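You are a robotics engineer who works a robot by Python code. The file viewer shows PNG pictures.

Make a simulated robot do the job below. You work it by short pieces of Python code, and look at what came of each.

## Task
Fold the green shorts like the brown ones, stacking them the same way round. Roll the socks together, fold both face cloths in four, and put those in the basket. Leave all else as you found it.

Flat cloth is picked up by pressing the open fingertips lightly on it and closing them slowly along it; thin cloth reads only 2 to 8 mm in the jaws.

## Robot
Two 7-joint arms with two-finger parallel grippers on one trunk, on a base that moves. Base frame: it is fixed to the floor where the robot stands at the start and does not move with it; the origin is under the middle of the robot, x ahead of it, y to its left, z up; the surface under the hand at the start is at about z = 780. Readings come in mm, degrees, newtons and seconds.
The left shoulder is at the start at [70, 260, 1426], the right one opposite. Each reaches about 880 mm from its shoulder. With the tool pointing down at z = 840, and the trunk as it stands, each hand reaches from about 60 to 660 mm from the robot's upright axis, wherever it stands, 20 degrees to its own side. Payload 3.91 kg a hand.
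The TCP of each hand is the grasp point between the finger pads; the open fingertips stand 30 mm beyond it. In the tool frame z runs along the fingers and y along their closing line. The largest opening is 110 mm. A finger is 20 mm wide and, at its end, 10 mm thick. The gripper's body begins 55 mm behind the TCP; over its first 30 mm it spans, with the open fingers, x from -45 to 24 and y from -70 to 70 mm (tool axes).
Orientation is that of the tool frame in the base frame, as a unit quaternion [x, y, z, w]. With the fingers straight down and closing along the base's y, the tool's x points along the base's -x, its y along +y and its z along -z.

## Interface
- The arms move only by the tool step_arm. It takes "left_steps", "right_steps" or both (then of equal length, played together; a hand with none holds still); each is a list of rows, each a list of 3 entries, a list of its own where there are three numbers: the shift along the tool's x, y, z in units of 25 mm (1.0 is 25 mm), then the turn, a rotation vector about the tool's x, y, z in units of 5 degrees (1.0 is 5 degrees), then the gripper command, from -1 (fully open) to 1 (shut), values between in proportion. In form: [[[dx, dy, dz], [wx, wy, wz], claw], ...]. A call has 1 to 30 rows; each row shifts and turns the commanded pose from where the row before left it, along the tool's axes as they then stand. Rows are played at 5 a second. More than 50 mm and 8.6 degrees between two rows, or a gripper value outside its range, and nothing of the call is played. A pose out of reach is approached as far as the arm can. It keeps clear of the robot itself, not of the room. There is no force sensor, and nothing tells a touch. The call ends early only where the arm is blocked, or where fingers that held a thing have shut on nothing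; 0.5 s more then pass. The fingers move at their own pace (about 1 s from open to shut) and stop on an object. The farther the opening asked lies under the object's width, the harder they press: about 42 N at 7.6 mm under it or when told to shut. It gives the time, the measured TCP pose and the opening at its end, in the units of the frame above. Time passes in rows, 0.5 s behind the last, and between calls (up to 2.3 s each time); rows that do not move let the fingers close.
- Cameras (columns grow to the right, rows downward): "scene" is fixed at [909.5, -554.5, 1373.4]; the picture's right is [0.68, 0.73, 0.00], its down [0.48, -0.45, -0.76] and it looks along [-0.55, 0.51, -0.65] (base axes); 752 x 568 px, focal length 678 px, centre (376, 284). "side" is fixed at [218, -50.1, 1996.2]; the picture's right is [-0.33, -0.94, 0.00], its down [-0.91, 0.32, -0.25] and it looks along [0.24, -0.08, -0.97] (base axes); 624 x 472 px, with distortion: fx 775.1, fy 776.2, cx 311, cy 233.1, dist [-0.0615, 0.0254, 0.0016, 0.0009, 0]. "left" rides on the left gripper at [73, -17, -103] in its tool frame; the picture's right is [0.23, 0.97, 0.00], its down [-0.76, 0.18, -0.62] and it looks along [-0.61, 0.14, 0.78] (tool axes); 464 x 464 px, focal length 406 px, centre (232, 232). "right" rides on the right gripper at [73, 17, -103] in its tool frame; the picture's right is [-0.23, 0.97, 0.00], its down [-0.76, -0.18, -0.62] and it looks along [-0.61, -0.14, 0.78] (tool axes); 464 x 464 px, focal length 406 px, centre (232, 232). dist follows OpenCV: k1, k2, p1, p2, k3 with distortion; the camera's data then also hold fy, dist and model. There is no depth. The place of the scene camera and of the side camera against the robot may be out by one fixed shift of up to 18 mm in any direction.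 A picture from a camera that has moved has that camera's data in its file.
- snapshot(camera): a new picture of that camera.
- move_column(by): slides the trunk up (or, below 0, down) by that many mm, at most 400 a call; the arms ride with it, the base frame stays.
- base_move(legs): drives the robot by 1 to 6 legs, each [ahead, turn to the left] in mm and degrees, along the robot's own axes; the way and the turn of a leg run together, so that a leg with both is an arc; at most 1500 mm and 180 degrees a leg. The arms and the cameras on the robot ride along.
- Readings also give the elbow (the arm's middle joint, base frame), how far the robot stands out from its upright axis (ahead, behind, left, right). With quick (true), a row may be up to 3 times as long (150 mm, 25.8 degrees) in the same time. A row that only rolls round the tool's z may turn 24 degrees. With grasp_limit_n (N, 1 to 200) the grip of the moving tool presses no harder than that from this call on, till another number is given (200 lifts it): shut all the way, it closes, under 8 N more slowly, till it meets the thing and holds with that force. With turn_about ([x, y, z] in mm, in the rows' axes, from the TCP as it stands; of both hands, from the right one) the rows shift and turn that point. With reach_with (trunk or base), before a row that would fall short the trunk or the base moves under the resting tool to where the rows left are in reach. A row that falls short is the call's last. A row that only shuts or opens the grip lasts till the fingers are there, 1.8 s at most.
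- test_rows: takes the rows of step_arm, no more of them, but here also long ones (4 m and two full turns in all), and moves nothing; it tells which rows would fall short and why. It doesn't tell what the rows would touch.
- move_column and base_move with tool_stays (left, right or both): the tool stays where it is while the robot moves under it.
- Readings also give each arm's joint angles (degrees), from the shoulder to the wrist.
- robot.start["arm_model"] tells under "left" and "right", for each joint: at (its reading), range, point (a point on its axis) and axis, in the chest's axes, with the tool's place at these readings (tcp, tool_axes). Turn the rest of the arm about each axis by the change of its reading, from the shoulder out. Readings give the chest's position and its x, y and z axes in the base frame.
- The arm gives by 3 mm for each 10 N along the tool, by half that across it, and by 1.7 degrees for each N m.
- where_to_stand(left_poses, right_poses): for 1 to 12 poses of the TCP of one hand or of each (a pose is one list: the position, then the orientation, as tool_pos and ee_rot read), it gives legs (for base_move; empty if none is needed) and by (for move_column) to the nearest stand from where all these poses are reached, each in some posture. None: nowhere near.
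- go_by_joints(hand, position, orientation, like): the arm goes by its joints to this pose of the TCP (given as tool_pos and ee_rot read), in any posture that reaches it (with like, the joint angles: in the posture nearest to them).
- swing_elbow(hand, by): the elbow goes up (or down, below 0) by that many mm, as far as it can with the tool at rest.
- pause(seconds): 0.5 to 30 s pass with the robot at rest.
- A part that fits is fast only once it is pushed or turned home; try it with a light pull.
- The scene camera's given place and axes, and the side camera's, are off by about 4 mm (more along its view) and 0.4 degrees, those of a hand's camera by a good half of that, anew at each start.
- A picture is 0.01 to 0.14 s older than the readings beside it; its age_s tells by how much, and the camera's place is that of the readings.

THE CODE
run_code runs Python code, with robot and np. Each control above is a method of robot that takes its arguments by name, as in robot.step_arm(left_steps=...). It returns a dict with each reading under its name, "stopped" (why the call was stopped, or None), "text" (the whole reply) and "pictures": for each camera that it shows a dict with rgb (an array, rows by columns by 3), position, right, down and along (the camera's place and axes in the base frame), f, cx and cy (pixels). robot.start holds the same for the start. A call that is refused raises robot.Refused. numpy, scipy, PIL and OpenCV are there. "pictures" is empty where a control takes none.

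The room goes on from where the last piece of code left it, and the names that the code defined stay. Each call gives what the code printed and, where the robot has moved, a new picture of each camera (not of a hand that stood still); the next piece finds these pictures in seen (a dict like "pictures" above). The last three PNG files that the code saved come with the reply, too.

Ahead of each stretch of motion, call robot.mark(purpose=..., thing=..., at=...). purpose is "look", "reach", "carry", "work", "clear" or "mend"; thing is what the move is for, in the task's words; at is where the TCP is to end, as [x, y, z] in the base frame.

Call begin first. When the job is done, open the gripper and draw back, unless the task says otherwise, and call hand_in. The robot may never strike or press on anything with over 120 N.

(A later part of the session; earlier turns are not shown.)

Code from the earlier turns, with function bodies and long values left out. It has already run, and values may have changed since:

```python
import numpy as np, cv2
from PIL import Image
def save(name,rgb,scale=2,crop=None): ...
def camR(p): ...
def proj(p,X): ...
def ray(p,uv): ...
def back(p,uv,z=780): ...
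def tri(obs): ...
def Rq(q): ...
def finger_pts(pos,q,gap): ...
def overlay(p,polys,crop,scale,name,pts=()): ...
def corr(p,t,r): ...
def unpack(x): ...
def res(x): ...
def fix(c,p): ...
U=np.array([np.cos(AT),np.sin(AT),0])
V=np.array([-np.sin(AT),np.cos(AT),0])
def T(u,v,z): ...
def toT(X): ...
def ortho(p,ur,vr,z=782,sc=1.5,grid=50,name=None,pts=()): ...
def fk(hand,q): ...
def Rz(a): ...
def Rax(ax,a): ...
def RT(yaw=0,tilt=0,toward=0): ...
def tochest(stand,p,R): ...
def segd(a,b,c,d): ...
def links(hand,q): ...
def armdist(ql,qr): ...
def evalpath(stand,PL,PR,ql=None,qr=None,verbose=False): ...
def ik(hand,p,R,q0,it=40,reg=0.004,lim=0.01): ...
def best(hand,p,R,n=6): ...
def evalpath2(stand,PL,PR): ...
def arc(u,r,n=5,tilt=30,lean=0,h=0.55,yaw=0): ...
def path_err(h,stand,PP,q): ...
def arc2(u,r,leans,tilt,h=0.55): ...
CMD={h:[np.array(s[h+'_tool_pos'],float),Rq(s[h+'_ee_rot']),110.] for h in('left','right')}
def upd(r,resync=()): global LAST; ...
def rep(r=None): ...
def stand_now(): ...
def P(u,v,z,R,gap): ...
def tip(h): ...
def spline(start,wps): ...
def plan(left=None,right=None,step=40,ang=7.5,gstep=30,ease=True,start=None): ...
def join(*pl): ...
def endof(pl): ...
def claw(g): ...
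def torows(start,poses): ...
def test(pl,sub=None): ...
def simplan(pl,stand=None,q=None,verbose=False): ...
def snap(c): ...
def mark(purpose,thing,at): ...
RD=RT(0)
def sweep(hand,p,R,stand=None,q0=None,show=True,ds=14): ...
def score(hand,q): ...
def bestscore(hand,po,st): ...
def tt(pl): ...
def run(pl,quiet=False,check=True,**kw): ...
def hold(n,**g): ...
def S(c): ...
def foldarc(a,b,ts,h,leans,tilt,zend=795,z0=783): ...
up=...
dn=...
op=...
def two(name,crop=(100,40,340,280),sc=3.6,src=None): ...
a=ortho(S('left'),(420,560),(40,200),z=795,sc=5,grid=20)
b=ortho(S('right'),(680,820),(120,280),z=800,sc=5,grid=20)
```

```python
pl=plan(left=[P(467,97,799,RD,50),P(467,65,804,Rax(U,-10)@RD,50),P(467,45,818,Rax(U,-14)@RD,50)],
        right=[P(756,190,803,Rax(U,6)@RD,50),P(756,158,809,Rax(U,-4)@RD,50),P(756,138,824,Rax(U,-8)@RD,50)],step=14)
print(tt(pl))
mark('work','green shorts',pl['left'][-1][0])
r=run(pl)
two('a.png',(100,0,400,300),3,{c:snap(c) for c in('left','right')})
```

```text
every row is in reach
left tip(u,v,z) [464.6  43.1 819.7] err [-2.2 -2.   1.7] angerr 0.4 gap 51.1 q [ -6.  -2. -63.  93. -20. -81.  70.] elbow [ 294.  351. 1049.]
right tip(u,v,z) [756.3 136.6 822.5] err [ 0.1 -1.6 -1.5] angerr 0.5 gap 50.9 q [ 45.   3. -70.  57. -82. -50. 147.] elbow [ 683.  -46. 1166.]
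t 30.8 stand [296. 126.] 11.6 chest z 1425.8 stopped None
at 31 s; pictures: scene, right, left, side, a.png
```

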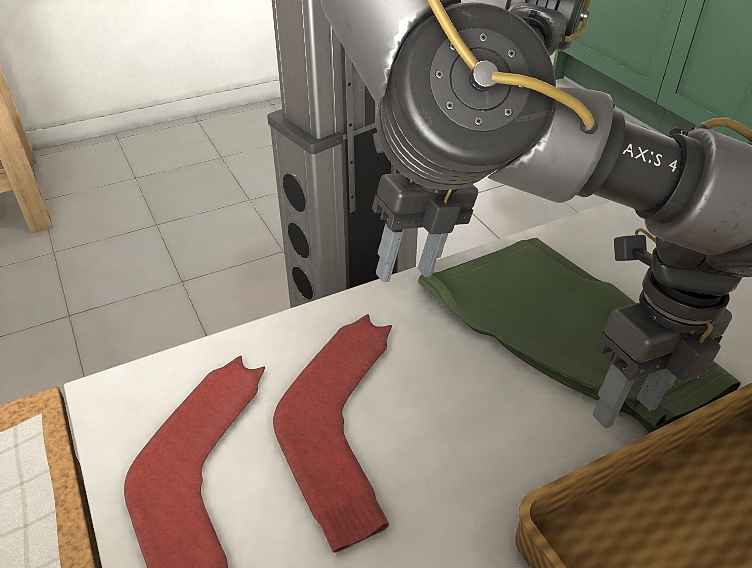

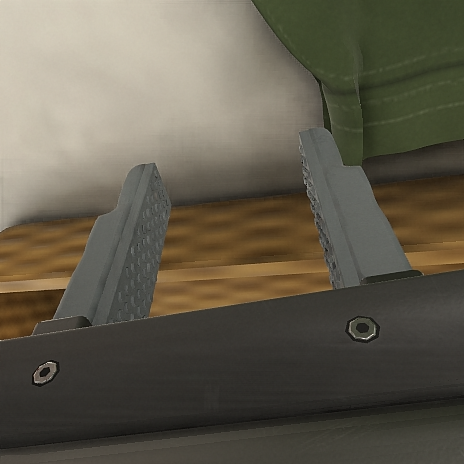

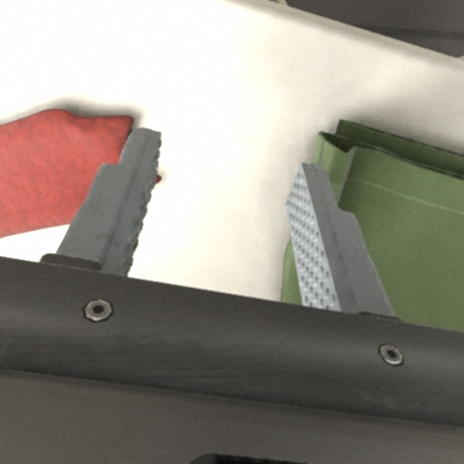

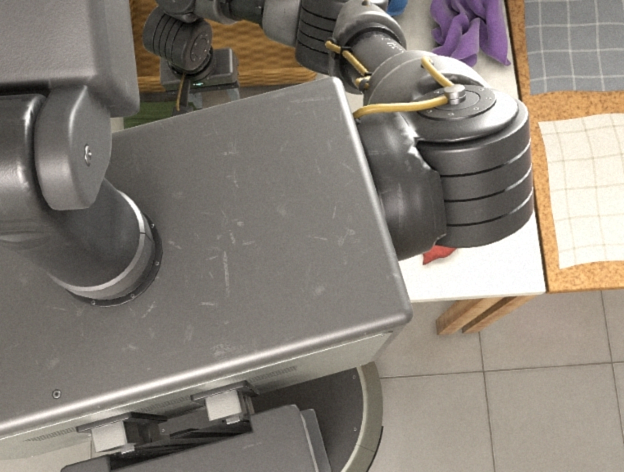

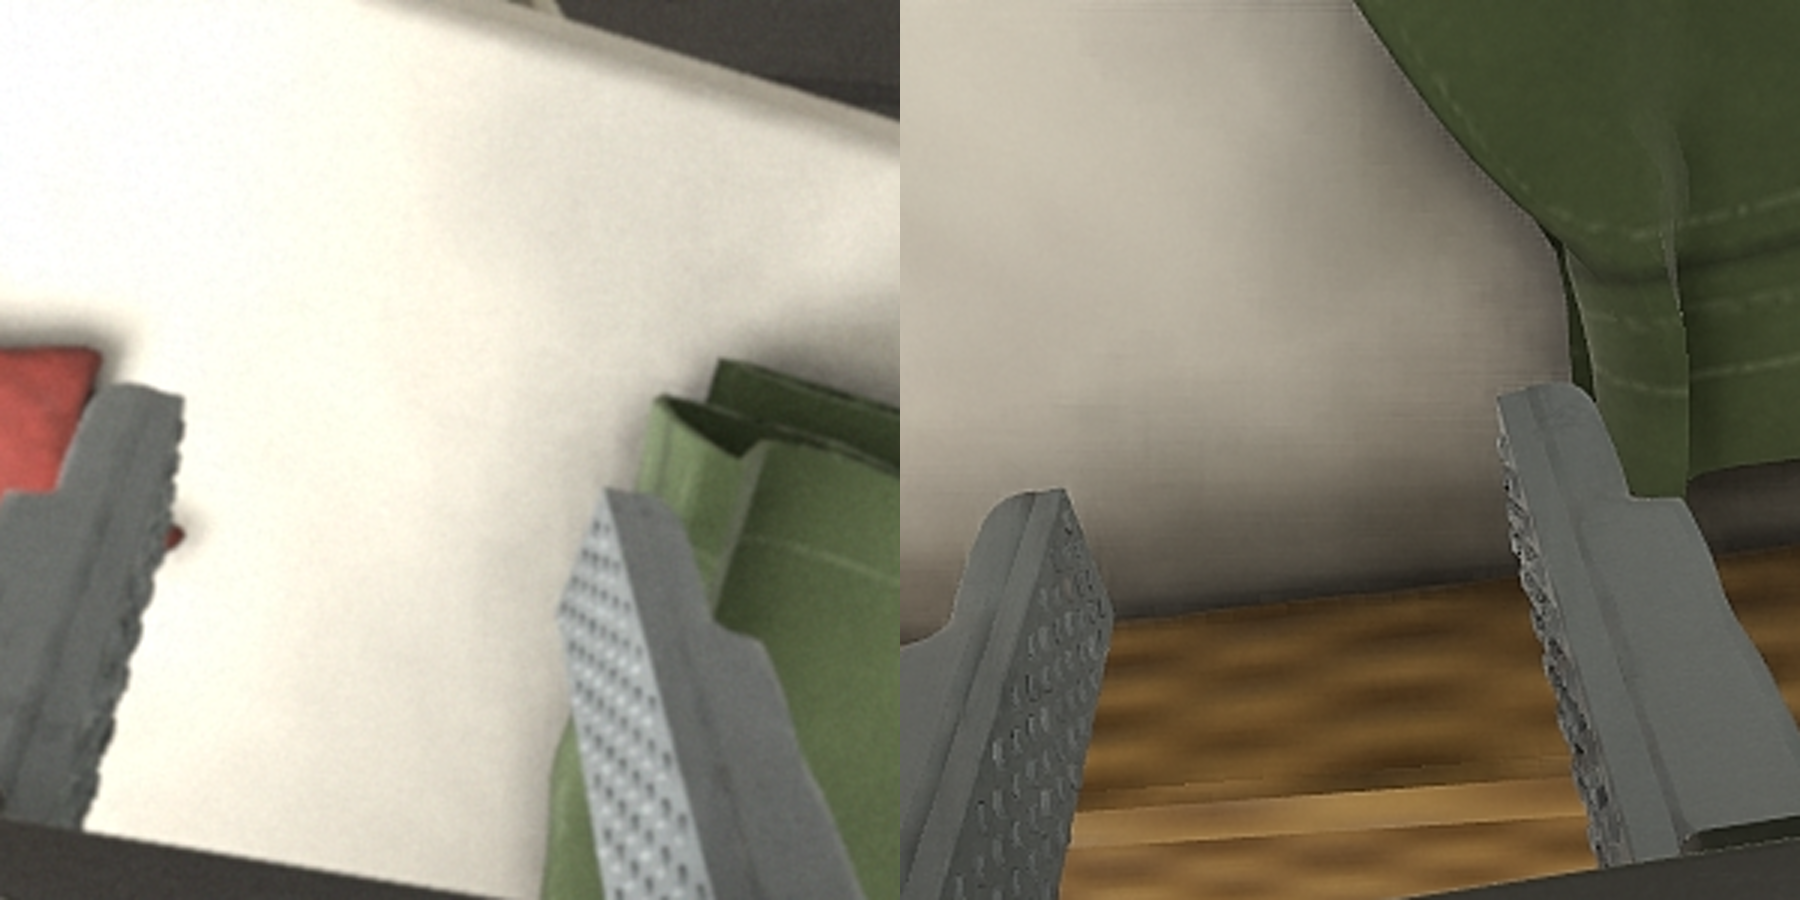

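```python
RL=RT(-90,12,90);RR=RT(90,12,-90)
pl=plan(left=[P(470,140,865,RT(-20),60),P(520,280,865,RT(-60,6,90),70),P(585,280,825,RL,70)],
        right=[P(740,110,865,RT(22),60),P(690,105,865,RT(60,6,-90),70),P(585,137,825,RR,70)],step=45,ang=8)
print(tt(pl));print(simplan(pl,verbose=True))
```

```text
every row is in reach
0 {'left': 0, 'right': 0} 293 [ -6.  -2. -62.  96. -22. -85.  68.] [ 53.   5. -88.  64. -78. -34. 155.]
1 {'left': 0, 'right': 0} 284 [ -7.  -1. -60. 102. -22. -94.  60.] [ 59.  10. -98.  75. -73. -27. 156.]
2 {'left': 0, 'right': 0} 275 [  -7.    1.  -59.  106.  -21. -101.   52.] [  62.   13. -102.   83.  -70.  -25.  153.]
3 {'left': 0, 'right': 0} 269 [  -8.    3.  -58.  109.  -20. -103.   42.] [  63.   15. -104.   87.  -67.  -25.  147.]
4 {'left': 0, 'right': 0} 264 [ -10.    6.  -52.  113.  -19. -101.   27.] [  63.   16. -106.   90.  -65.  -26.  140.]
5 {'left': 0, 'right': 0} 263 [ -14.    7.  -43.  116.  -17. -100.    9.] [  63.   17. -107.   92.  -63.  -27.  134.]
6 {'left': 0, 'right': 0} 264 [-18.   5. -34. 118. -14. -99. -12.] [  63.   18. -107.   95.  -62.  -28.  127.]
7 {'left': 0, 'right': 0} 264 [-19.   2. -26. 118. -10. -99. -31.] [  62.   19. -108.   97.  -60.  -29.  120.]
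8 {'left': 0, 'right': 0} 253 [-18.  -0. -23. 117.  -6. -99. -47.] [  61.   19. -108.  100.  -59.  -31.  113.]
9 {'left': 0, 'right': 0} 235 [-17.  -3. -20. 114.  -2. -98. -62.] [  59.   20. -108.  102.  -58.  -35.  106.]
10 {'left': 0, 'right': 0} 214 [-15.  -5. -17. 111.   1. -96. -76.] [  55.   19. -107.  103.  -56.  -39.   98.]
11 {'left': 0, 'right': 0} 193 [-13.  -8. -14. 106.   3. -94. -89.] [  51.   18. -107.  103.  -54.  -43.   88.]
12 {'left': 0, 'right': 0} 184 [-12.  -9. -14. 103.   6. -93. -96.] [  47.   18. -105.  103.  -53.  -46.   82.]
(0, 184, {'left': array([-12.09437405,  -9.22654182, -13.80765679, 102.90973317,
         6.07761137, -93.12935796, -95.83746516]), 'right': array([  47.1557124 ,   17.71111232, -105.13375208,  102.95719598,
        -52.93936327,  -45.51703567,   81.75137743])})
at 31 s; pictures: scene, side
```

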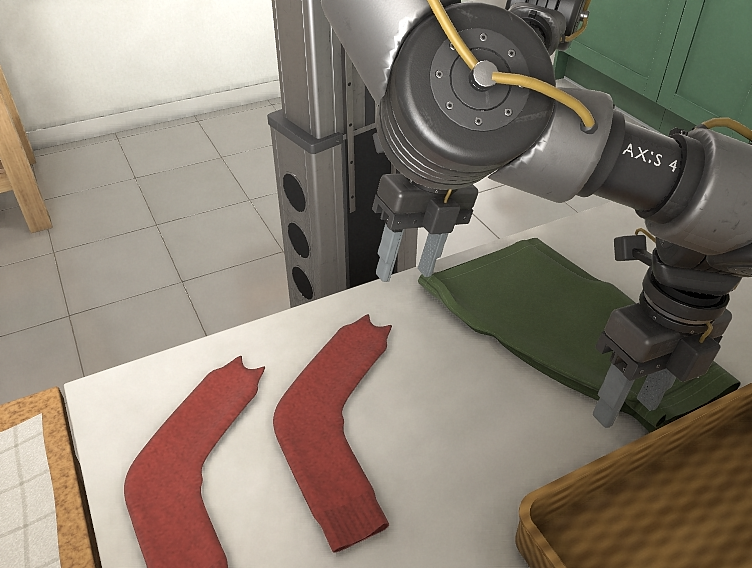

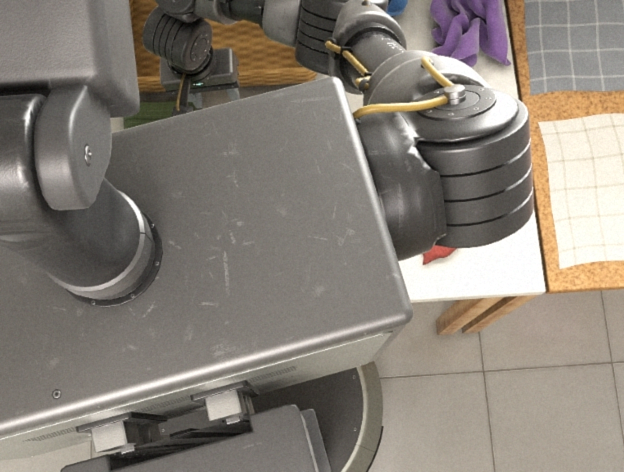

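```python
RL=RT(-90,10,90);RR=RT(90,10,-90)
def lean(R,a): return Rax(V,-a)@R   # wrist toward the robot (-u)
print(toT(-lean(RD,30)[:,2]))
app=plan(left=[P(470,140,865,RT(-20),60),P(520,275,865,RT(-60,6,90),70),P(585,272,825,RL,70)],
        right=[P(740,110,865,RT(22),60),P(690,105,865,RT(60,6,-90),70),P(585,132,825,RR,70)],step=45,ang=8)
def both(ws): return dict(left=[P(u,272+dv,z,lean(RL,le),g) for u,dv,z,le,g in ws],right=[P(u,132+dv,z,lean(RR,le),g) for u,dv,z,le,g in ws])
rest=plan(**both([(585,0,786,0,70),(600,0,900,15,0),(630,60,1000,25,0),(720,228,1020,30,0),(975,228,1010,35,0),(900,228,915,40,0),(825,228,835,45,0)]),start=endof(app),step=60,ang=12)
print(tt(join(app,rest)),len(app['left']),len(rest['left']))
_,_,q=simplan(app)
simplan(rest,q=q,verbose=True);
```

```text
[-5.00000000e-01 -1.19144538e-17  8.66025404e-01]
left hand would fall short: row 13, 14, 15, 16 (row 13: the arm would meet the robot's body; short by 75.0 mm and 2.0 degrees; another posture of the arm reaches the last pose; with reach_with the robot looks for a place from which the rows are in reach)
right hand would fall short: row 16 (row 16: the arm would meet the robot's body; short by 20.0 mm and 1.0 degrees; the last pose is in reach with the trunk moved by -50.0 mm; with reach_with the robot looks for a place from which the rows are in reach) 13 18
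0 {'left': 0, 'right': 0} 174 [-11.  -7. -16.  97.   0. -88. -87.] [  44.   17. -105.   97.  -50.  -45.   76.]
1 {'left': 0, 'right': 0} 174 [-14.  -6. -18. 102.  -1. -84. -86.] [  43.   17. -103.  101.  -53.  -54.   78.]
2 {'left': 0, 'right': 0} 174 [-15.  -3. -22. 113.   2. -88. -84.] [  54.   11. -112.  112.  -69.  -58.  107.]
3 {'left': 0, 'right': 0} 174 [-14.   1. -27. 123.   5. -92. -83.] [  71.   -7. -131.  122.  -75.  -54.  145.]
4 {'left': 0, 'right': 0} 174 [-12.   2. -26. 132.  12. -97. -89.] [  83.  -19. -134.  126.  -79.  -47.  163.]
5 {'left': 0, 'right': 1} 175 [  -9.    3.  -22.  135.   26. -100. -106.] [  86.  -21. -127.  122.  -82.  -41.  159.]
6 {'left': 0, 'right': 2} 175 [  -4.    3.  -15.  134.   42. -105. -127.] [  85.  -21. -120.  111.  -82.  -38.  147.]
7 {'left': 0, 'right': 4} 161 [   1.    1.   -5.  129.   49. -109. -143.] [  81.  -21. -113.   98.  -82.  -38.  133.]
8 {'left': 0, 'right': 2} 149 [   9.   -4.    7.  121.   46. -110. -153.] [  76.  -21. -105.   83.  -82.  -42.  116.]
9 {'left': 0, 'right': 0} 142 [  17.  -10.   14.  111.   39. -104. -155.] [  77.  -19. -105.   75.  -74.  -41.  102.]
10 {'left': 0, 'right': 0} 145 [  25.  -14.   21.  100.   30.  -97. -151.] [  75.  -16. -100.   66.  -67.  -43.   85.]
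11 {'left': 0, 'right': 0} 158 [  32.  -16.   26.   88.   16.  -90. -142.] [ 73. -14. -95.  55. -59. -43.  67.]
12 {'left': 0, 'right': 0} 174 [  38.  -13.   28.   75.    1.  -81. -128.] [ 71. -15. -89.  41. -49. -40.  48.]
13 {'left': 0, 'right': 0} 174 [  36.  -11.   30.   69.  -14.  -73. -116.] [ 65. -15. -87.  38. -39. -44.  36.]
14 {'left': 0, 'right': 0} 174 [  28.   -9.   29.   71.  -29.  -66. -103.] [ 58. -13. -88.  44. -30. -51.  32.]
15 {'left': 0, 'right': 0} 174 [ 21.  -5.  26.  72. -37. -57. -95.] [ 52. -13. -93.  46. -18. -55.  27.]
16 {'left': 0, 'right': 0} 174 [ 14.  -2.  24.  72. -39. -46. -93.] [ 46. -15. -99.  43.  -6. -56.  22.]
17 {'left': 0, 'right': 0} 174 [ 11.   1.  20.  71. -38. -40. -91.] [  42.  -16. -101.   40.    2.  -55.   17.]
at 31 s; pictures: scene, side
```

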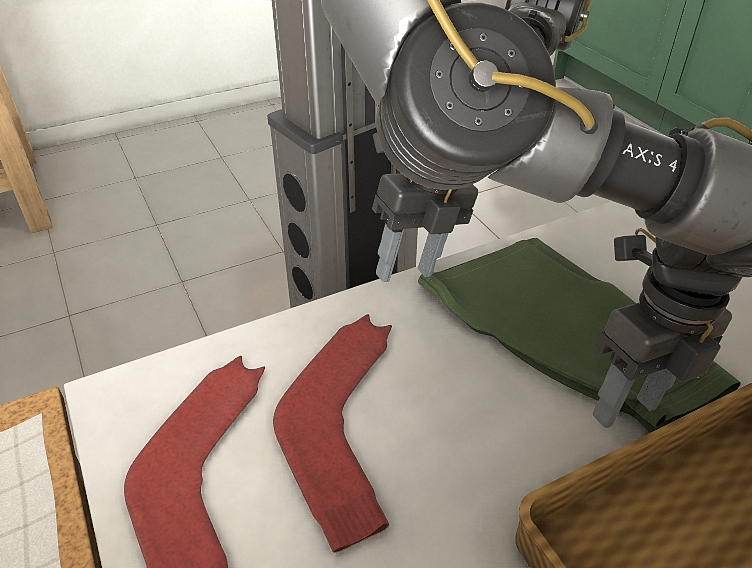

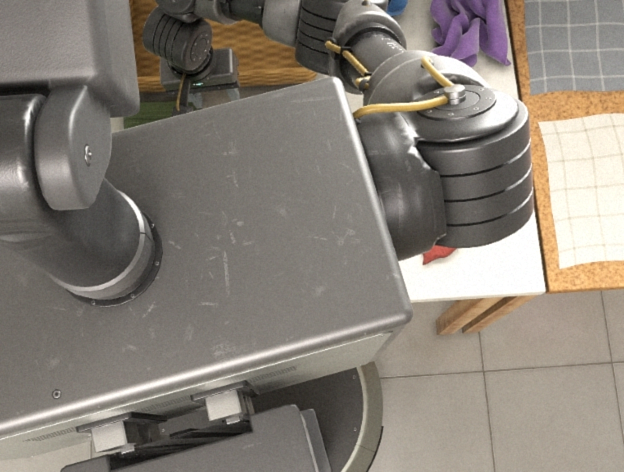

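```python
mark('reach','green shorts',app['left'][-1][0])
r=run(app)
Pn={c:snap(c) for c in('left','right','scene')}
pts=[(585+a,v) for a in(-35,35) for v in(272,132)]
a=ortho(Pn['left'],(430,790),(60,340),z=790,sc=2.5,grid=20,pts=pts);b=ortho(Pn['right'],(430,790),(60,340),z=790,sc=2.5,grid=20,pts=pts)
Image.fromarray(np.hstack([a,b])).save('a.png')
```

```text
left tip(u,v,z) [583.4 270.9 825.8] err [-1.5 -1.1  0.8] angerr 0.2 gap 69.1 q [-12.  -9. -11. 102. -21. -94. -72.] elbow [ 277.  323. 1054.]
right tip(u,v,z) [584.4 131.6 823.5] err [-0.8 -0.4 -1.5] angerr 0.3 gap 68.9 q [  48.   17. -106.  103.  -56.  -46.   86.] elbow [ 694. -134. 1170.]
t 34.3 stand [296. 126.] 11.6 chest z 1425.0 stopped None
at 34 s; pictures: scene, right, left, side, a.png
```

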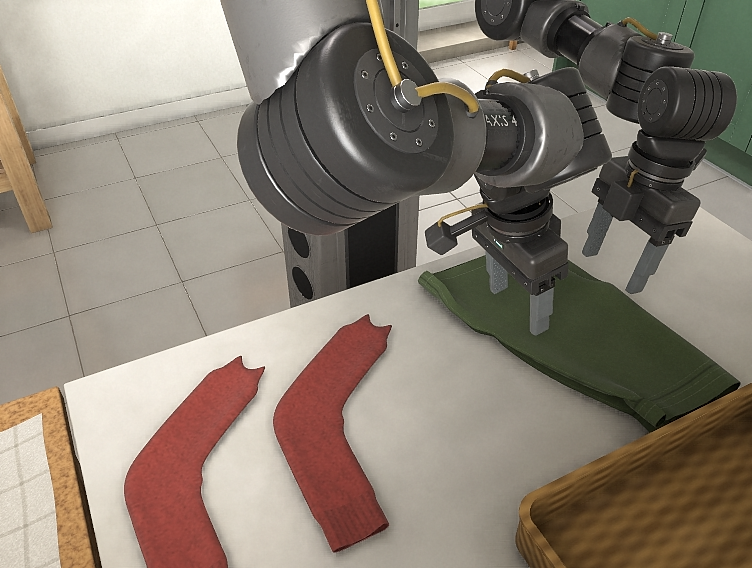

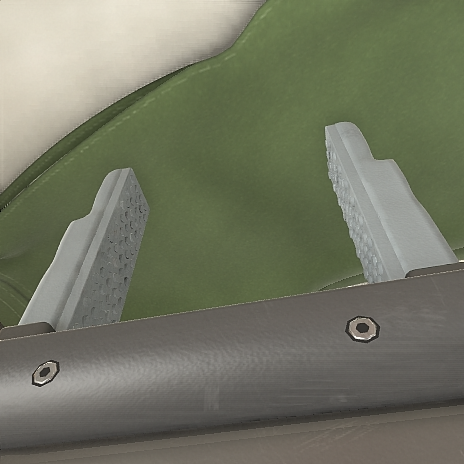

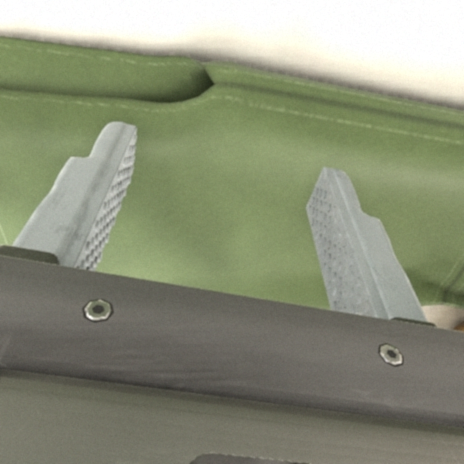

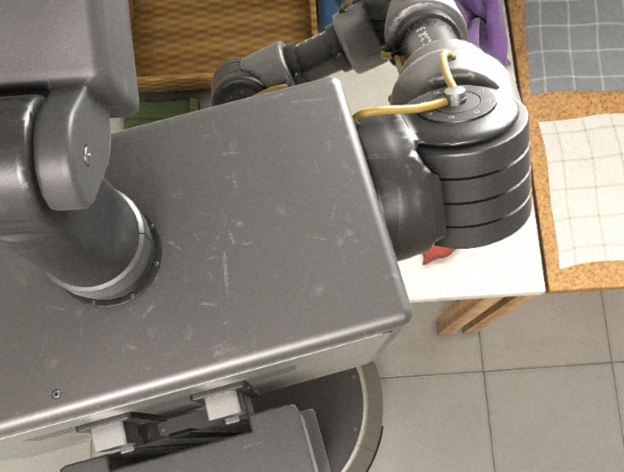

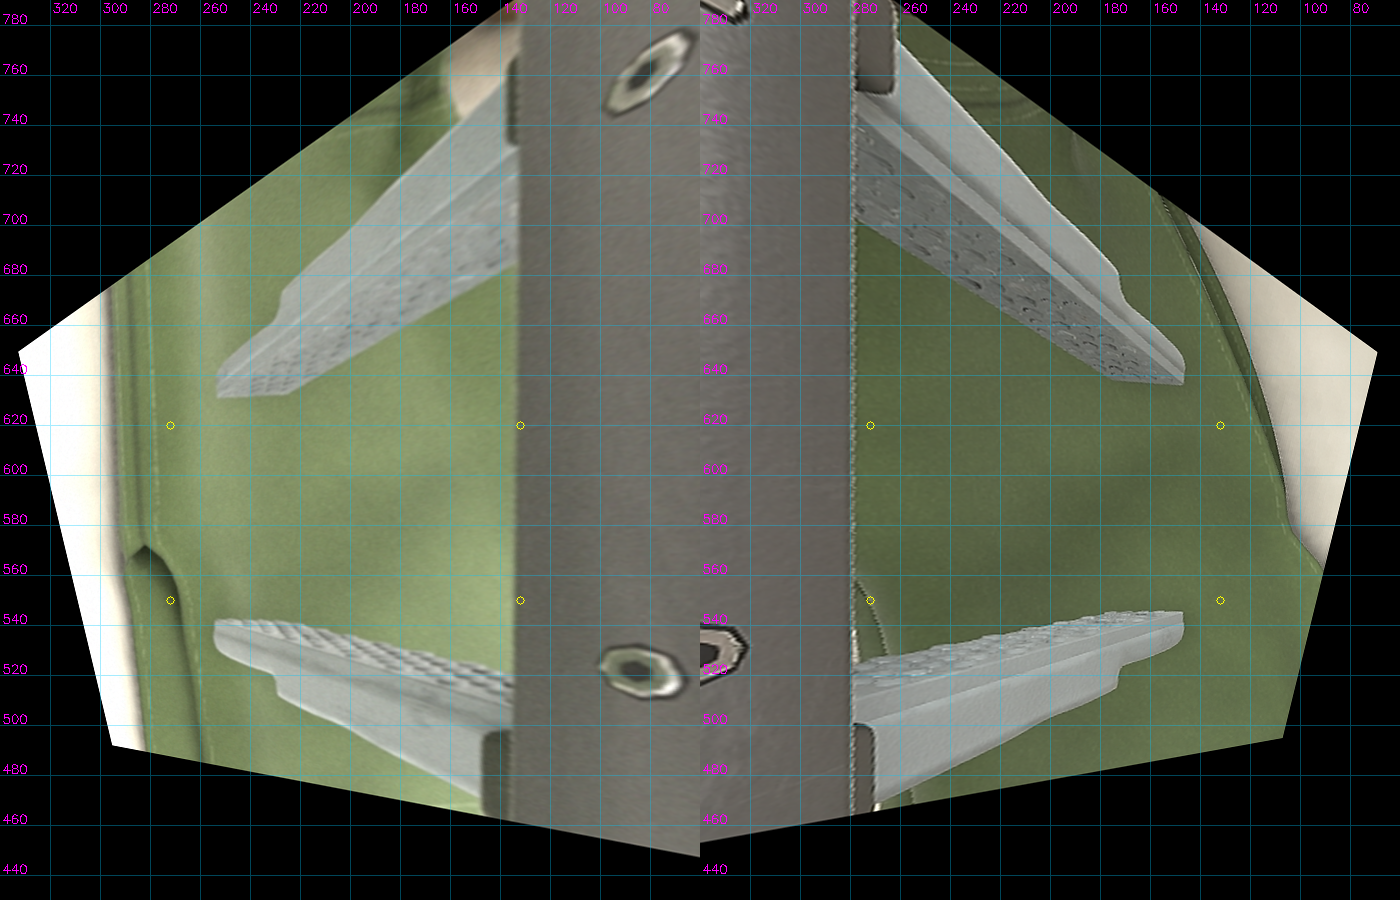

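```python
pl=plan(left=[P(587,264,795,RL,70),P(587,263,783,RL,70)],right=[P(586,131,795,RR,70),P(586,131,784,RR,70)],step=[15,6],ease=False)
mark('reach','green shorts',pl['left'][-1][0])
r=run(pl)
```

```text
left tip(u,v,z) [584.6 261.7 785.7] err [-2.4 -1.4  2.8] angerr 0.2 gap 69.1 q [-10.  -6. -15.  94. -20. -85. -68.] elbow [ 284.  345. 1050.]
right tip(u,v,z) [585.7 130.6 785.1] err [-0.3 -0.5  1.1] angerr 0.2 gap 68.9 q [  45.   17. -108.   95.  -47.  -44.   75.] elbow [ 679. -138. 1156.]
t 35.8 stand [296. 126.] 11.6 chest z 1425.3 stopped None
at 36 s; pictures: scene, right, left, side
```

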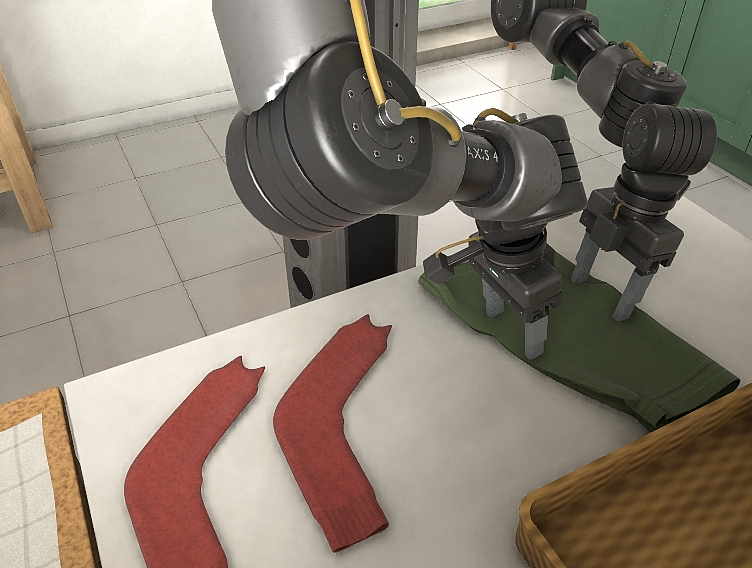

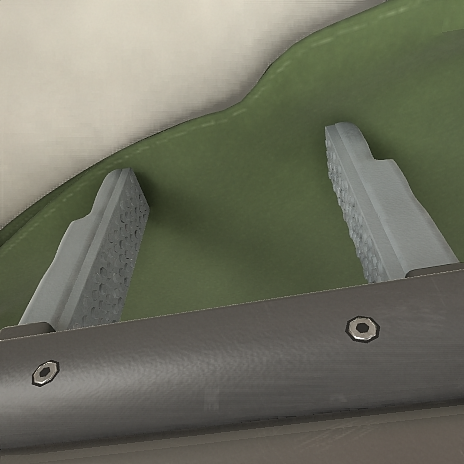

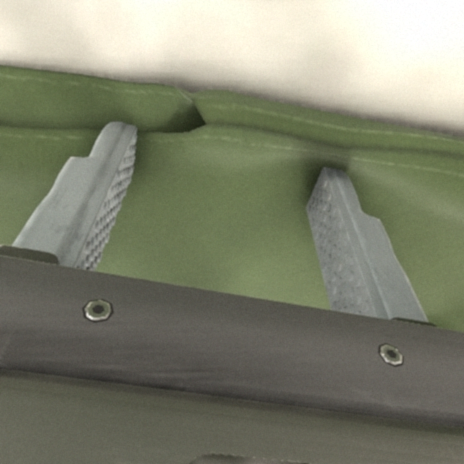

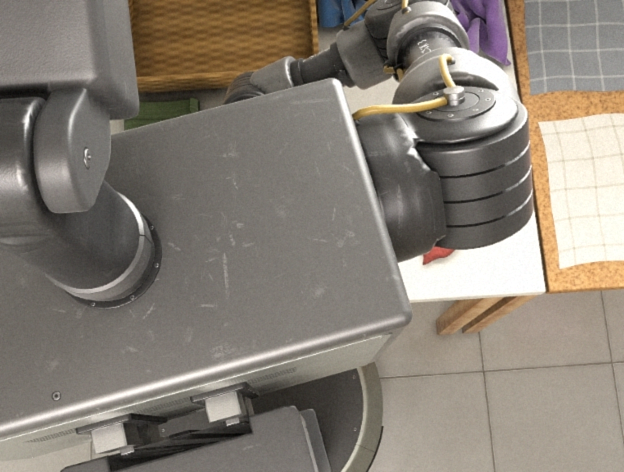

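```python
mark('work','green shorts',CMD['left'][0])
pl=plan(left=[P(587,263,783,RL,30)],right=[P(586,131,783.7,RR,30)],gstep=8,ease=False)
r=run(pl)
Pn={c:snap(c) for c in('left','right','scene')}
two('a.png',(60,0,400,320),2.6,Pn);save('b.png',Pn['scene']['rgb'],4,(400,230,752,450))
```

```text
left tip(u,v,z) [584.8 261.2 785.5] err [-2.3 -1.9  2.6] angerr 0.4 gap 27.8 q [-10.  -6. -15.  94. -20. -85. -68.] elbow [ 285.  345. 1050.]
right tip(u,v,z) [585.1 131.  785.1] err [-0.9  0.1  1.5] angerr 0.1 gap 30.0 q [  45.   17. -107.   95.  -47.  -44.   75.] elbow [ 679. -137. 1155.]
t 38.5 stand [296. 126.] 11.6 chest z 1425.0 stopped None
at 38 s; pictures: scene, right, left, side, a.png, b.png
```

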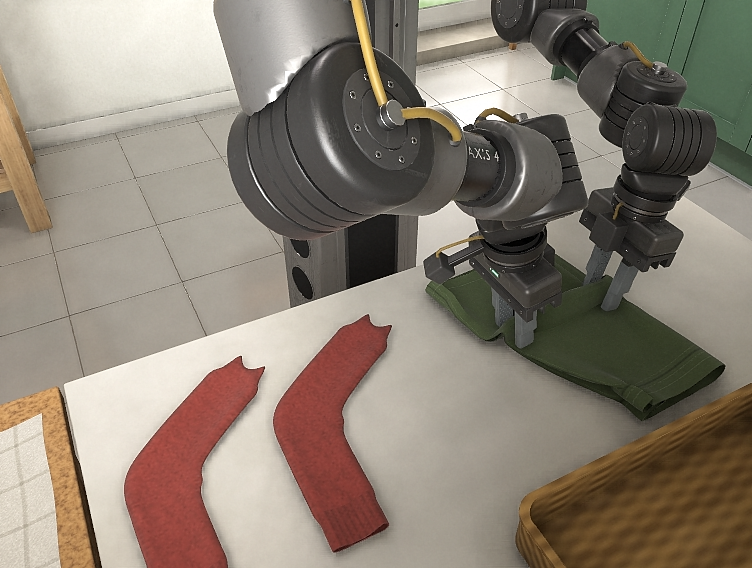

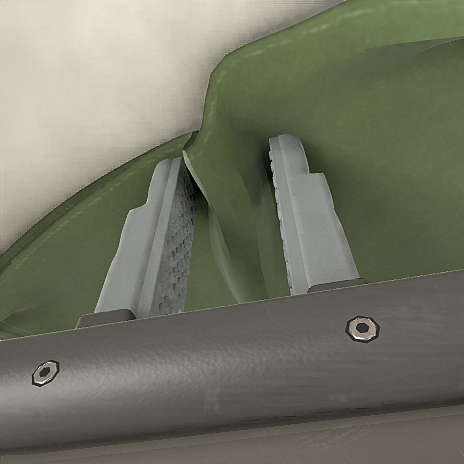

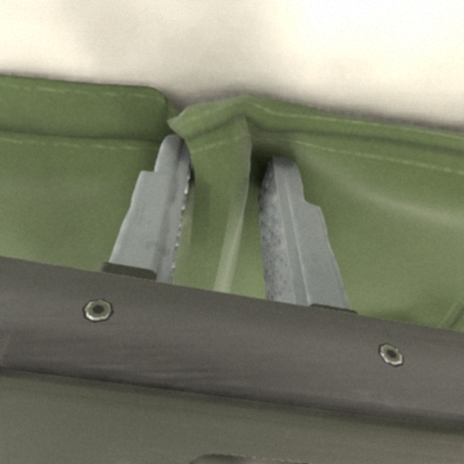

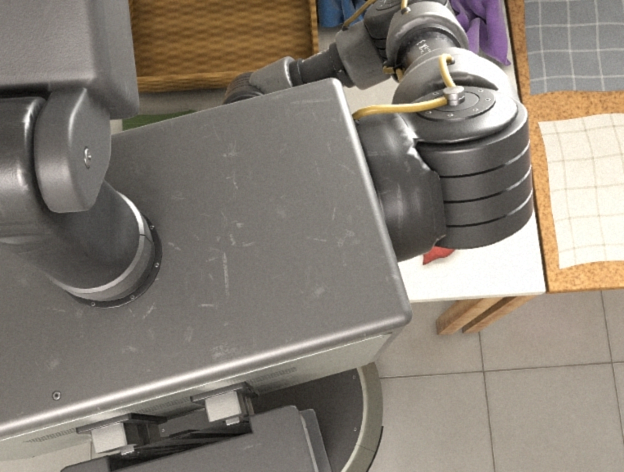

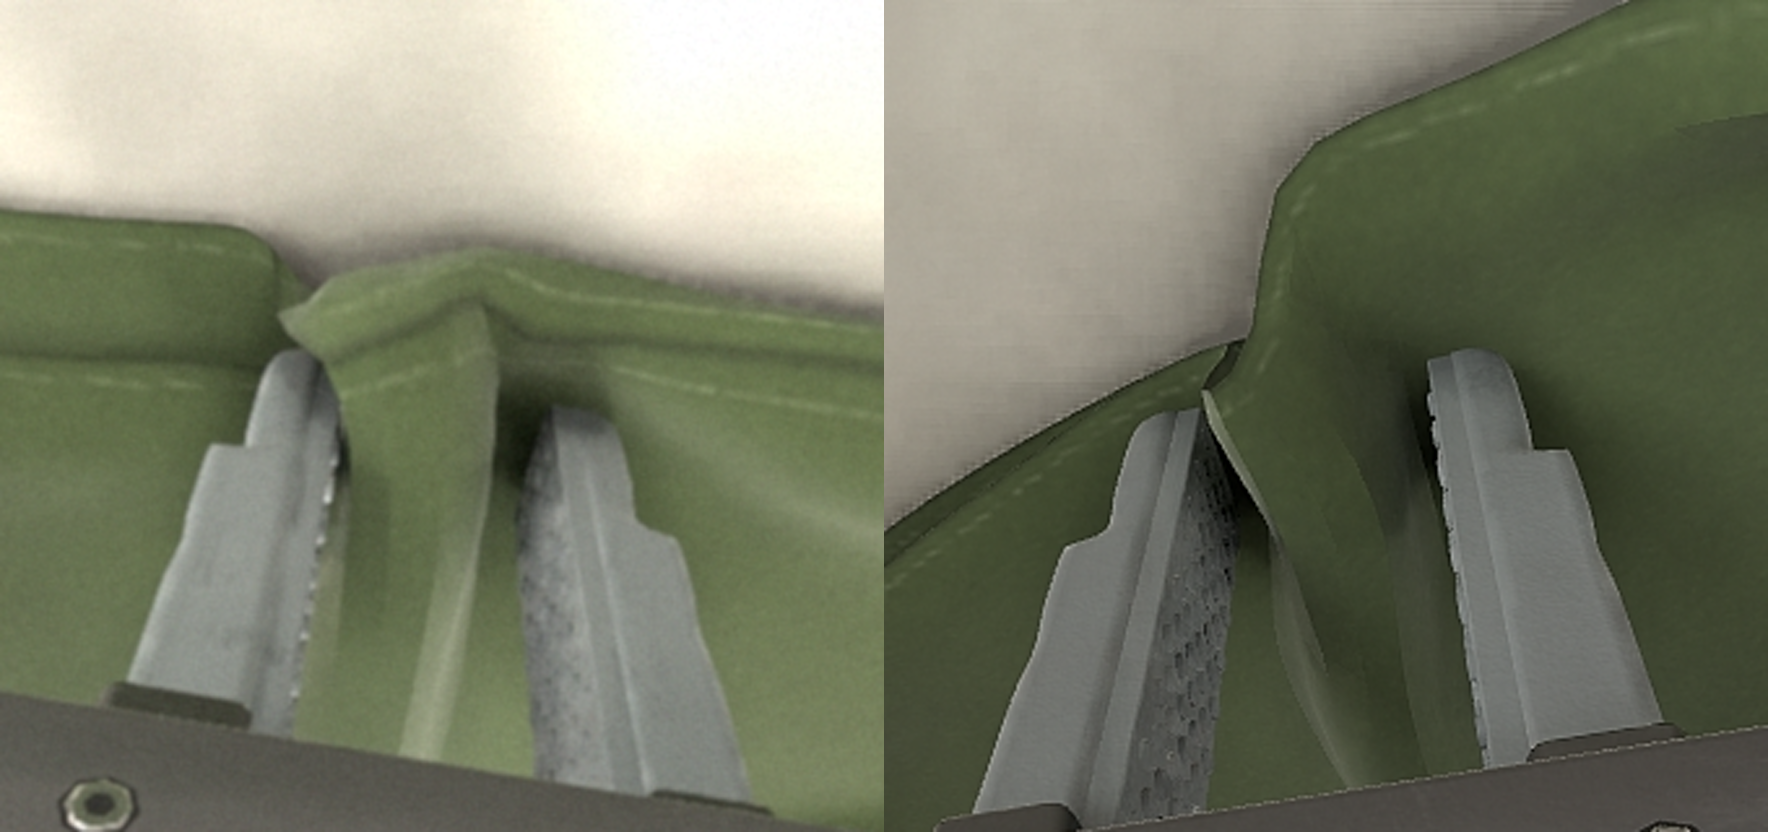

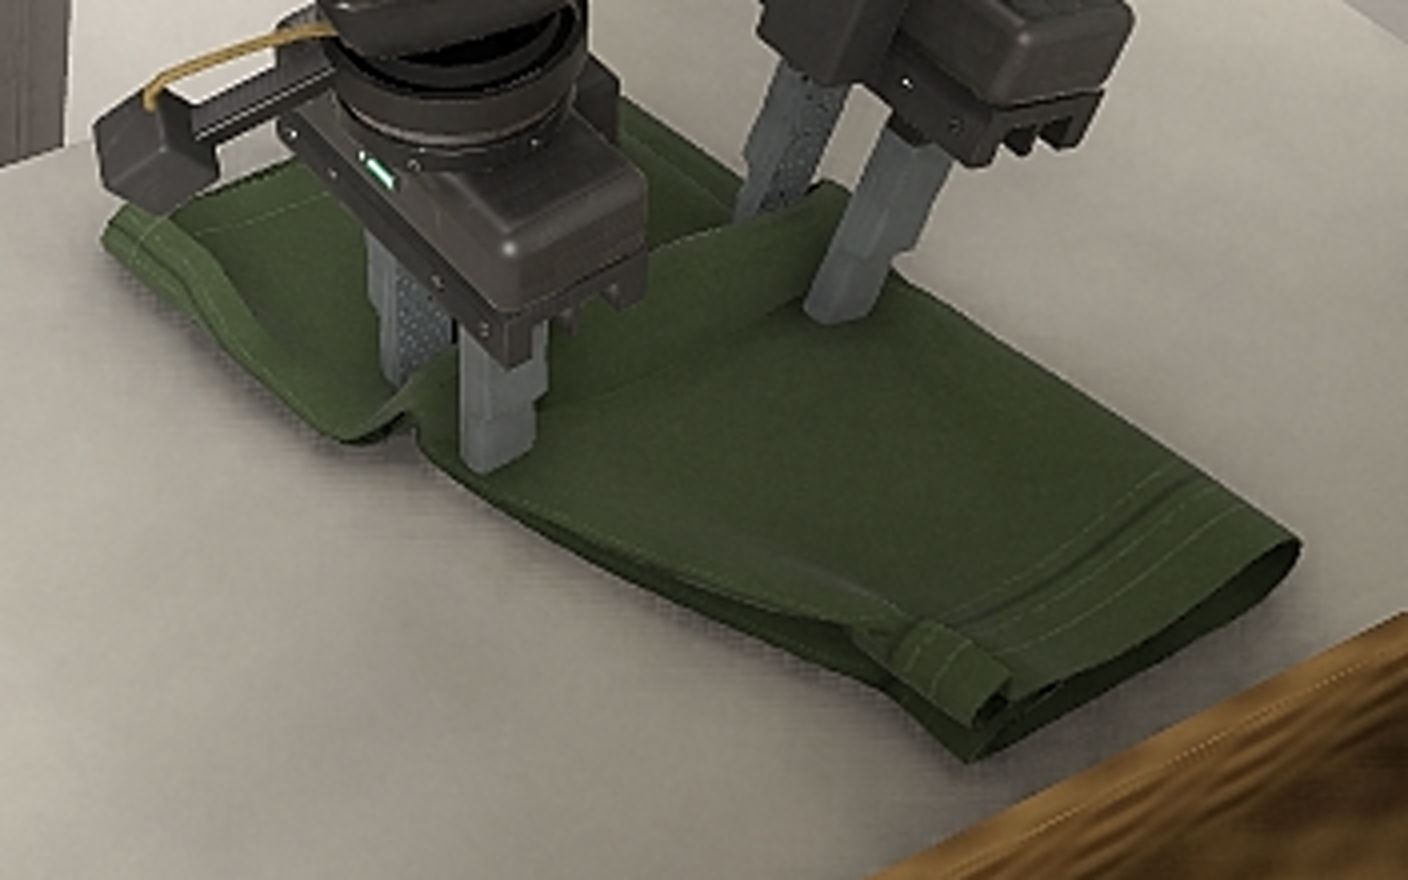

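```python
pl=plan(left=[P(587,263,784,RL,0)],right=[P(586,131,785,RR,0)],gstep=10,ease=False)
r=run(pl)
def both(ws,yaw=0): return dict(left=[P(u,263+dv,z,lean(RL,le),g) for u,dv,z,le,g in ws],right=[P(u,131+dv,z,lean(RR,le),g) for u,dv,z,le,g in ws])
for nm,ws in {'a':[(595,5,850,8,0),(625,50,930,28,0),(670,150,985,42,0),(760,230,1000,45,0),(960,235,1000,45,0),(900,235,915,45,0),(830,235,840,45,0)],
 'b':[(595,5,850,8,0),(625,50,930,28,0),(670,150,985,42,0),(760,230,1000,45,0),(960,235,1000,40,0),(900,235,915,35,0),(830,235,840,30,0)],
 'c':[(595,5,850,8,0),(625,50,930,28,0),(670,150,985,50,0),(760,230,1000,55,0),(960,235,1000,50,0),(900,235,915,50,0),(830,235,840,50,0)]}.items():
    pl=plan(**both(ws),step=40,ang=8);print(nm,len(pl['left']),tt(pl))
```

```text
left tip(u,v,z) [585.  260.9 786.3] err [-1.9 -2.1  2.3] angerr 0.3 gap 9.6 q [-10.  -6. -15.  94. -20. -86. -68.] elbow [ 284.  344. 1050.]
right tip(u,v,z) [586.4 131.2 785.5] err [0.2 0.2 0.5] angerr 0.3 gap 9.1 q [  45.   17. -107.   96.  -47.  -44.   76.] elbow [ 679. -137. 1155.]
t 40.4 stand [296. 126.] 11.6 chest z 1425.0 stopped None
a 22 right hand would fall short: row 22 (row 22: the arm would meet the robot's body; short by 15.0 mm and 0.0 degrees; the last pose is in reach with the trunk moved by -50.0 mm; with reach_with the robot looks for a place from which the rows are in reach)
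b 22 every row is in reach
c 22 right hand would fall short: row 21, 22 (row 21: the arm would meet the robot's body; short by 13.0 mm and 0.0 degrees; the last pose is in reach with the trunk moved by -50.0 mm; with reach_with the robot looks for a place from which the rows are in reach)
at 40 s; pictures: scene, right, left, side
```

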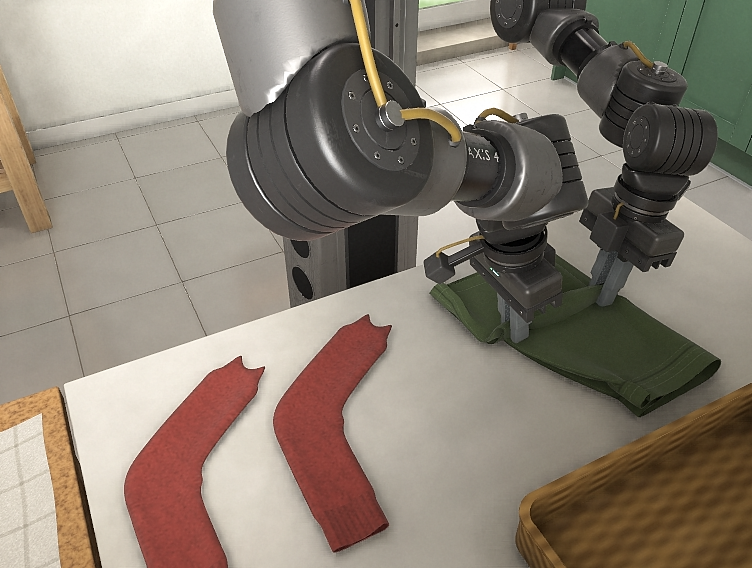

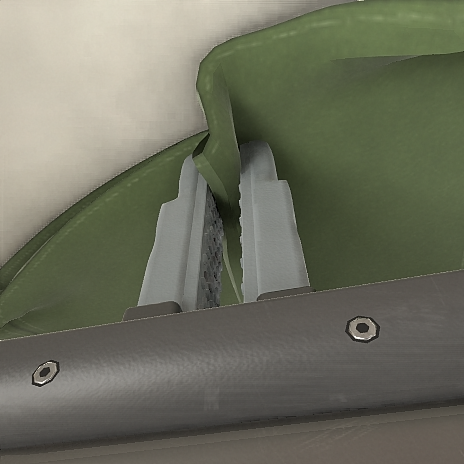

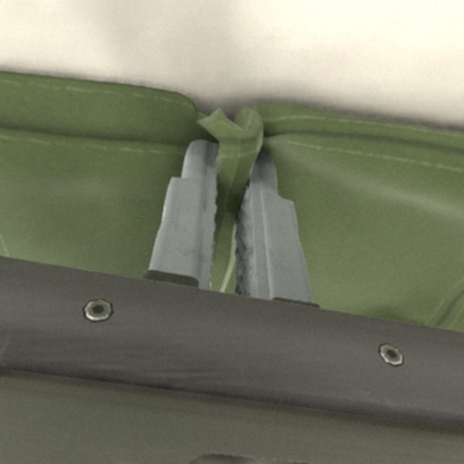

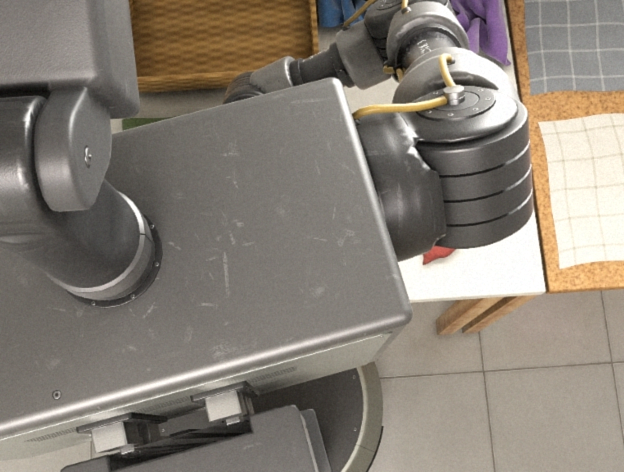

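```python
pl=plan(**both([(595,5,850,8,0),(625,50,930,28,0),(680,160,985,42,0),(790,232,1000,45,0)]),step=32,ang=7)
mark('carry','green shorts',pl['left'][-1][0])
r=run(pl)
Pn={c:snap(c) for c in('left','right','scene')}
a=ortho(Pn['left'],(740,1080),(260,580),z=805,sc=2.5,grid=20);b=ortho(Pn['right'],(740,1080),(260,580),z=805,sc=2.5,grid=20)
Image.fromarray(np.hstack([a,b])).save('a.png')
```

```text
left tip(u,v,z) [ 787.4  494.  1000.6] err [-2.6 -1.1  0.6] angerr 0.1 gap 6.7 q [ 35.  53. -61. 110. -26. -37.  -4.] elbow [ 400.  712. 1230.]
right tip(u,v,z) [ 789.5  362.1 1000. ] err [-0.5 -0.8  0. ] angerr 0.2 gap 8.2 q [ 48.  -7. -83.  81. -29. -87.  31.] elbow [ 670.   24. 1179.]
t 48.6 stand [296. 126.] 11.6 chest z 1424.3 stopped None
at 49 s; pictures: scene, right, left, side, a.png
```

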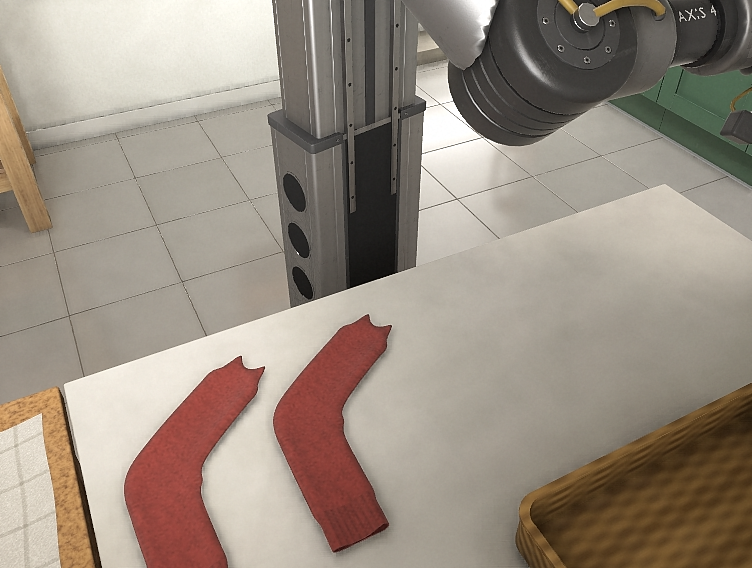

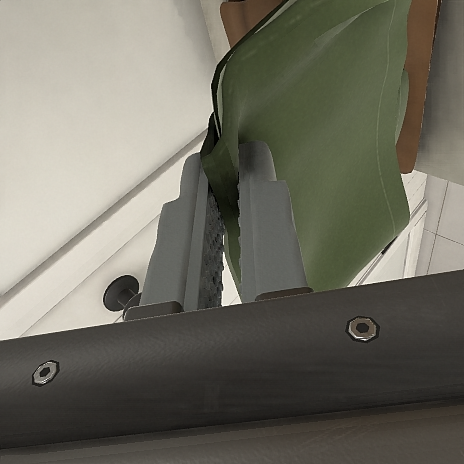

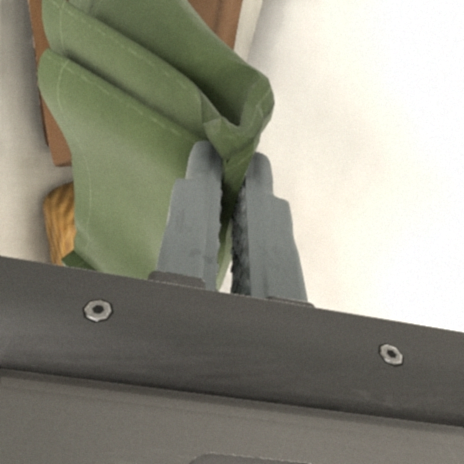

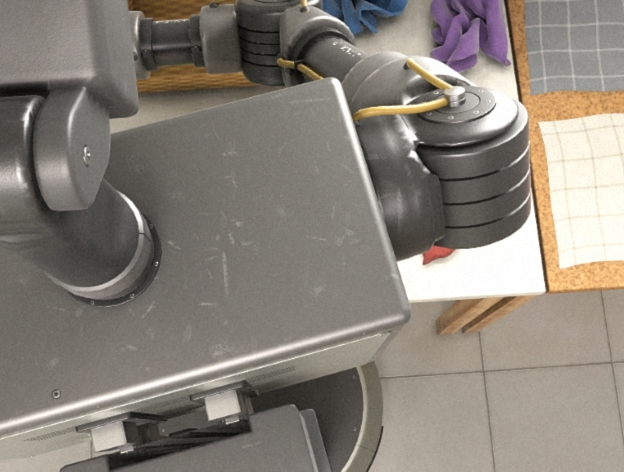

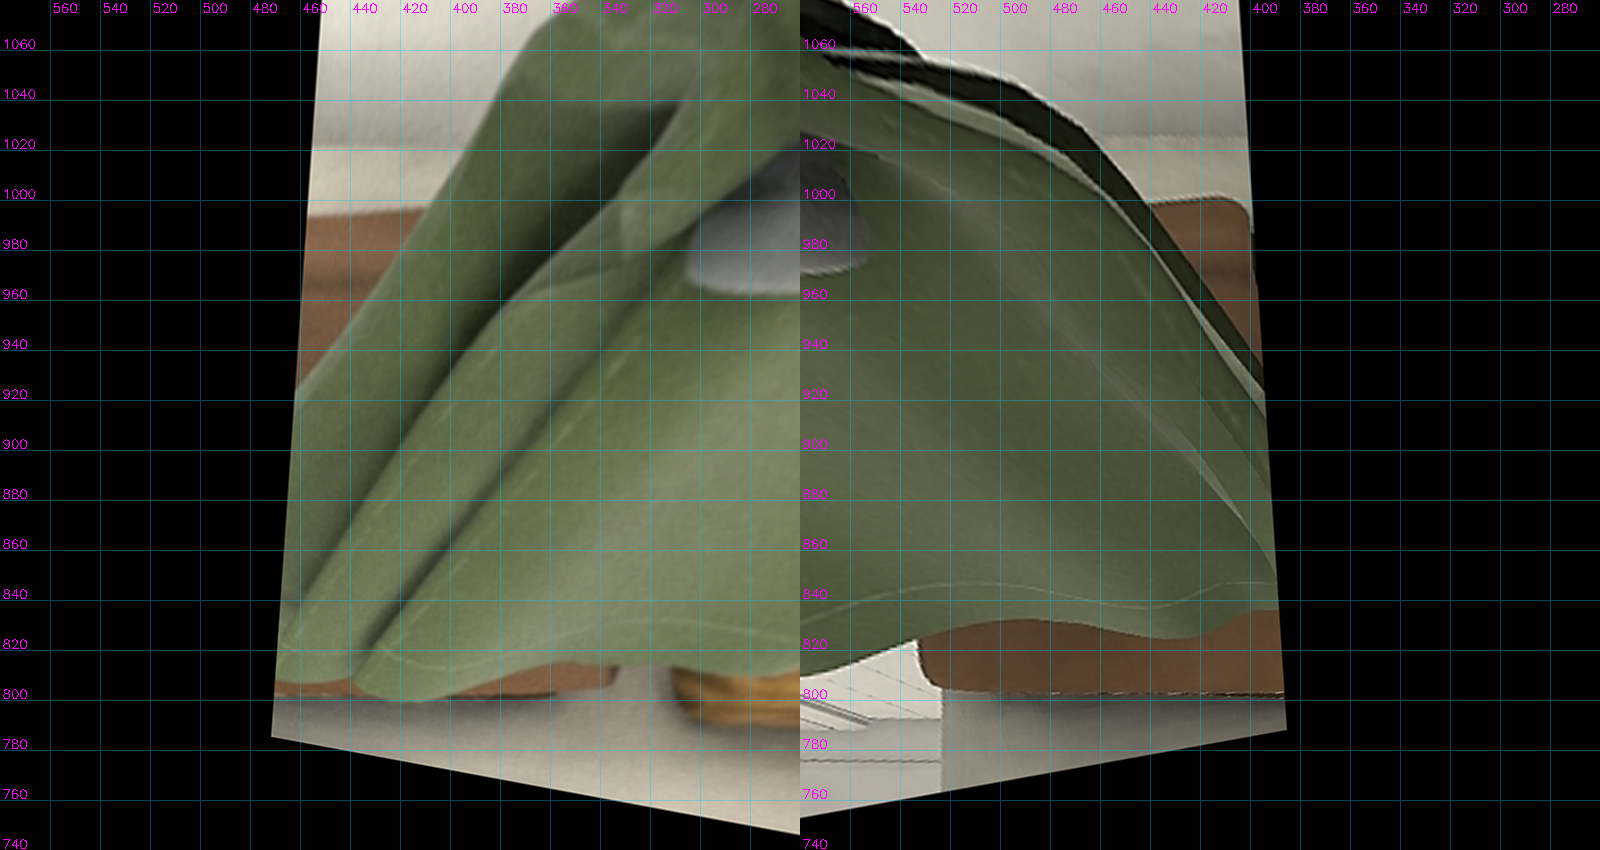

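```python
two('a.png',(0,0,464,320),2,Pn)
def both2(ws,to=10): return dict(left=[P(u+2,263+dv,z,lean(RL,le),g) for u,dv,z,le,g,t_ in ws],right=[P(u,131+dv,z,lean(RT(90,t_,-90),le),g) for u,dv,z,le,g,t_ in ws])
for le,t_ in[(45,10),(45,16),(45,20),(50,22),(38,12)]:
    pl=plan(**both2([(900,233,1003,45,0,10),(975,233,985,42,0,10),(925,233,912,42,0,(10+t_)/2),(878,233,862,le,0,t_),(842,233,830,le,0,t_),(790,233,850,le,30,t_)]),step=30);print(le,t_,len(pl['left']),tt(pl))
```

```text
45 10 17 right hand would fall short: row 13, 14 (row 13: the arm would meet the robot's body; short by 4.0 mm and 0.0 degrees; another posture of the arm reaches the last pose; with reach_with the robot looks for a place from which the rows are in reach)
45 16 17 every row is in reach
45 20 17 every row is in reach
50 22 17 every row is in reach
38 12 17 every row is in reach
at 52 s; pictures: scene, side, a.png
```

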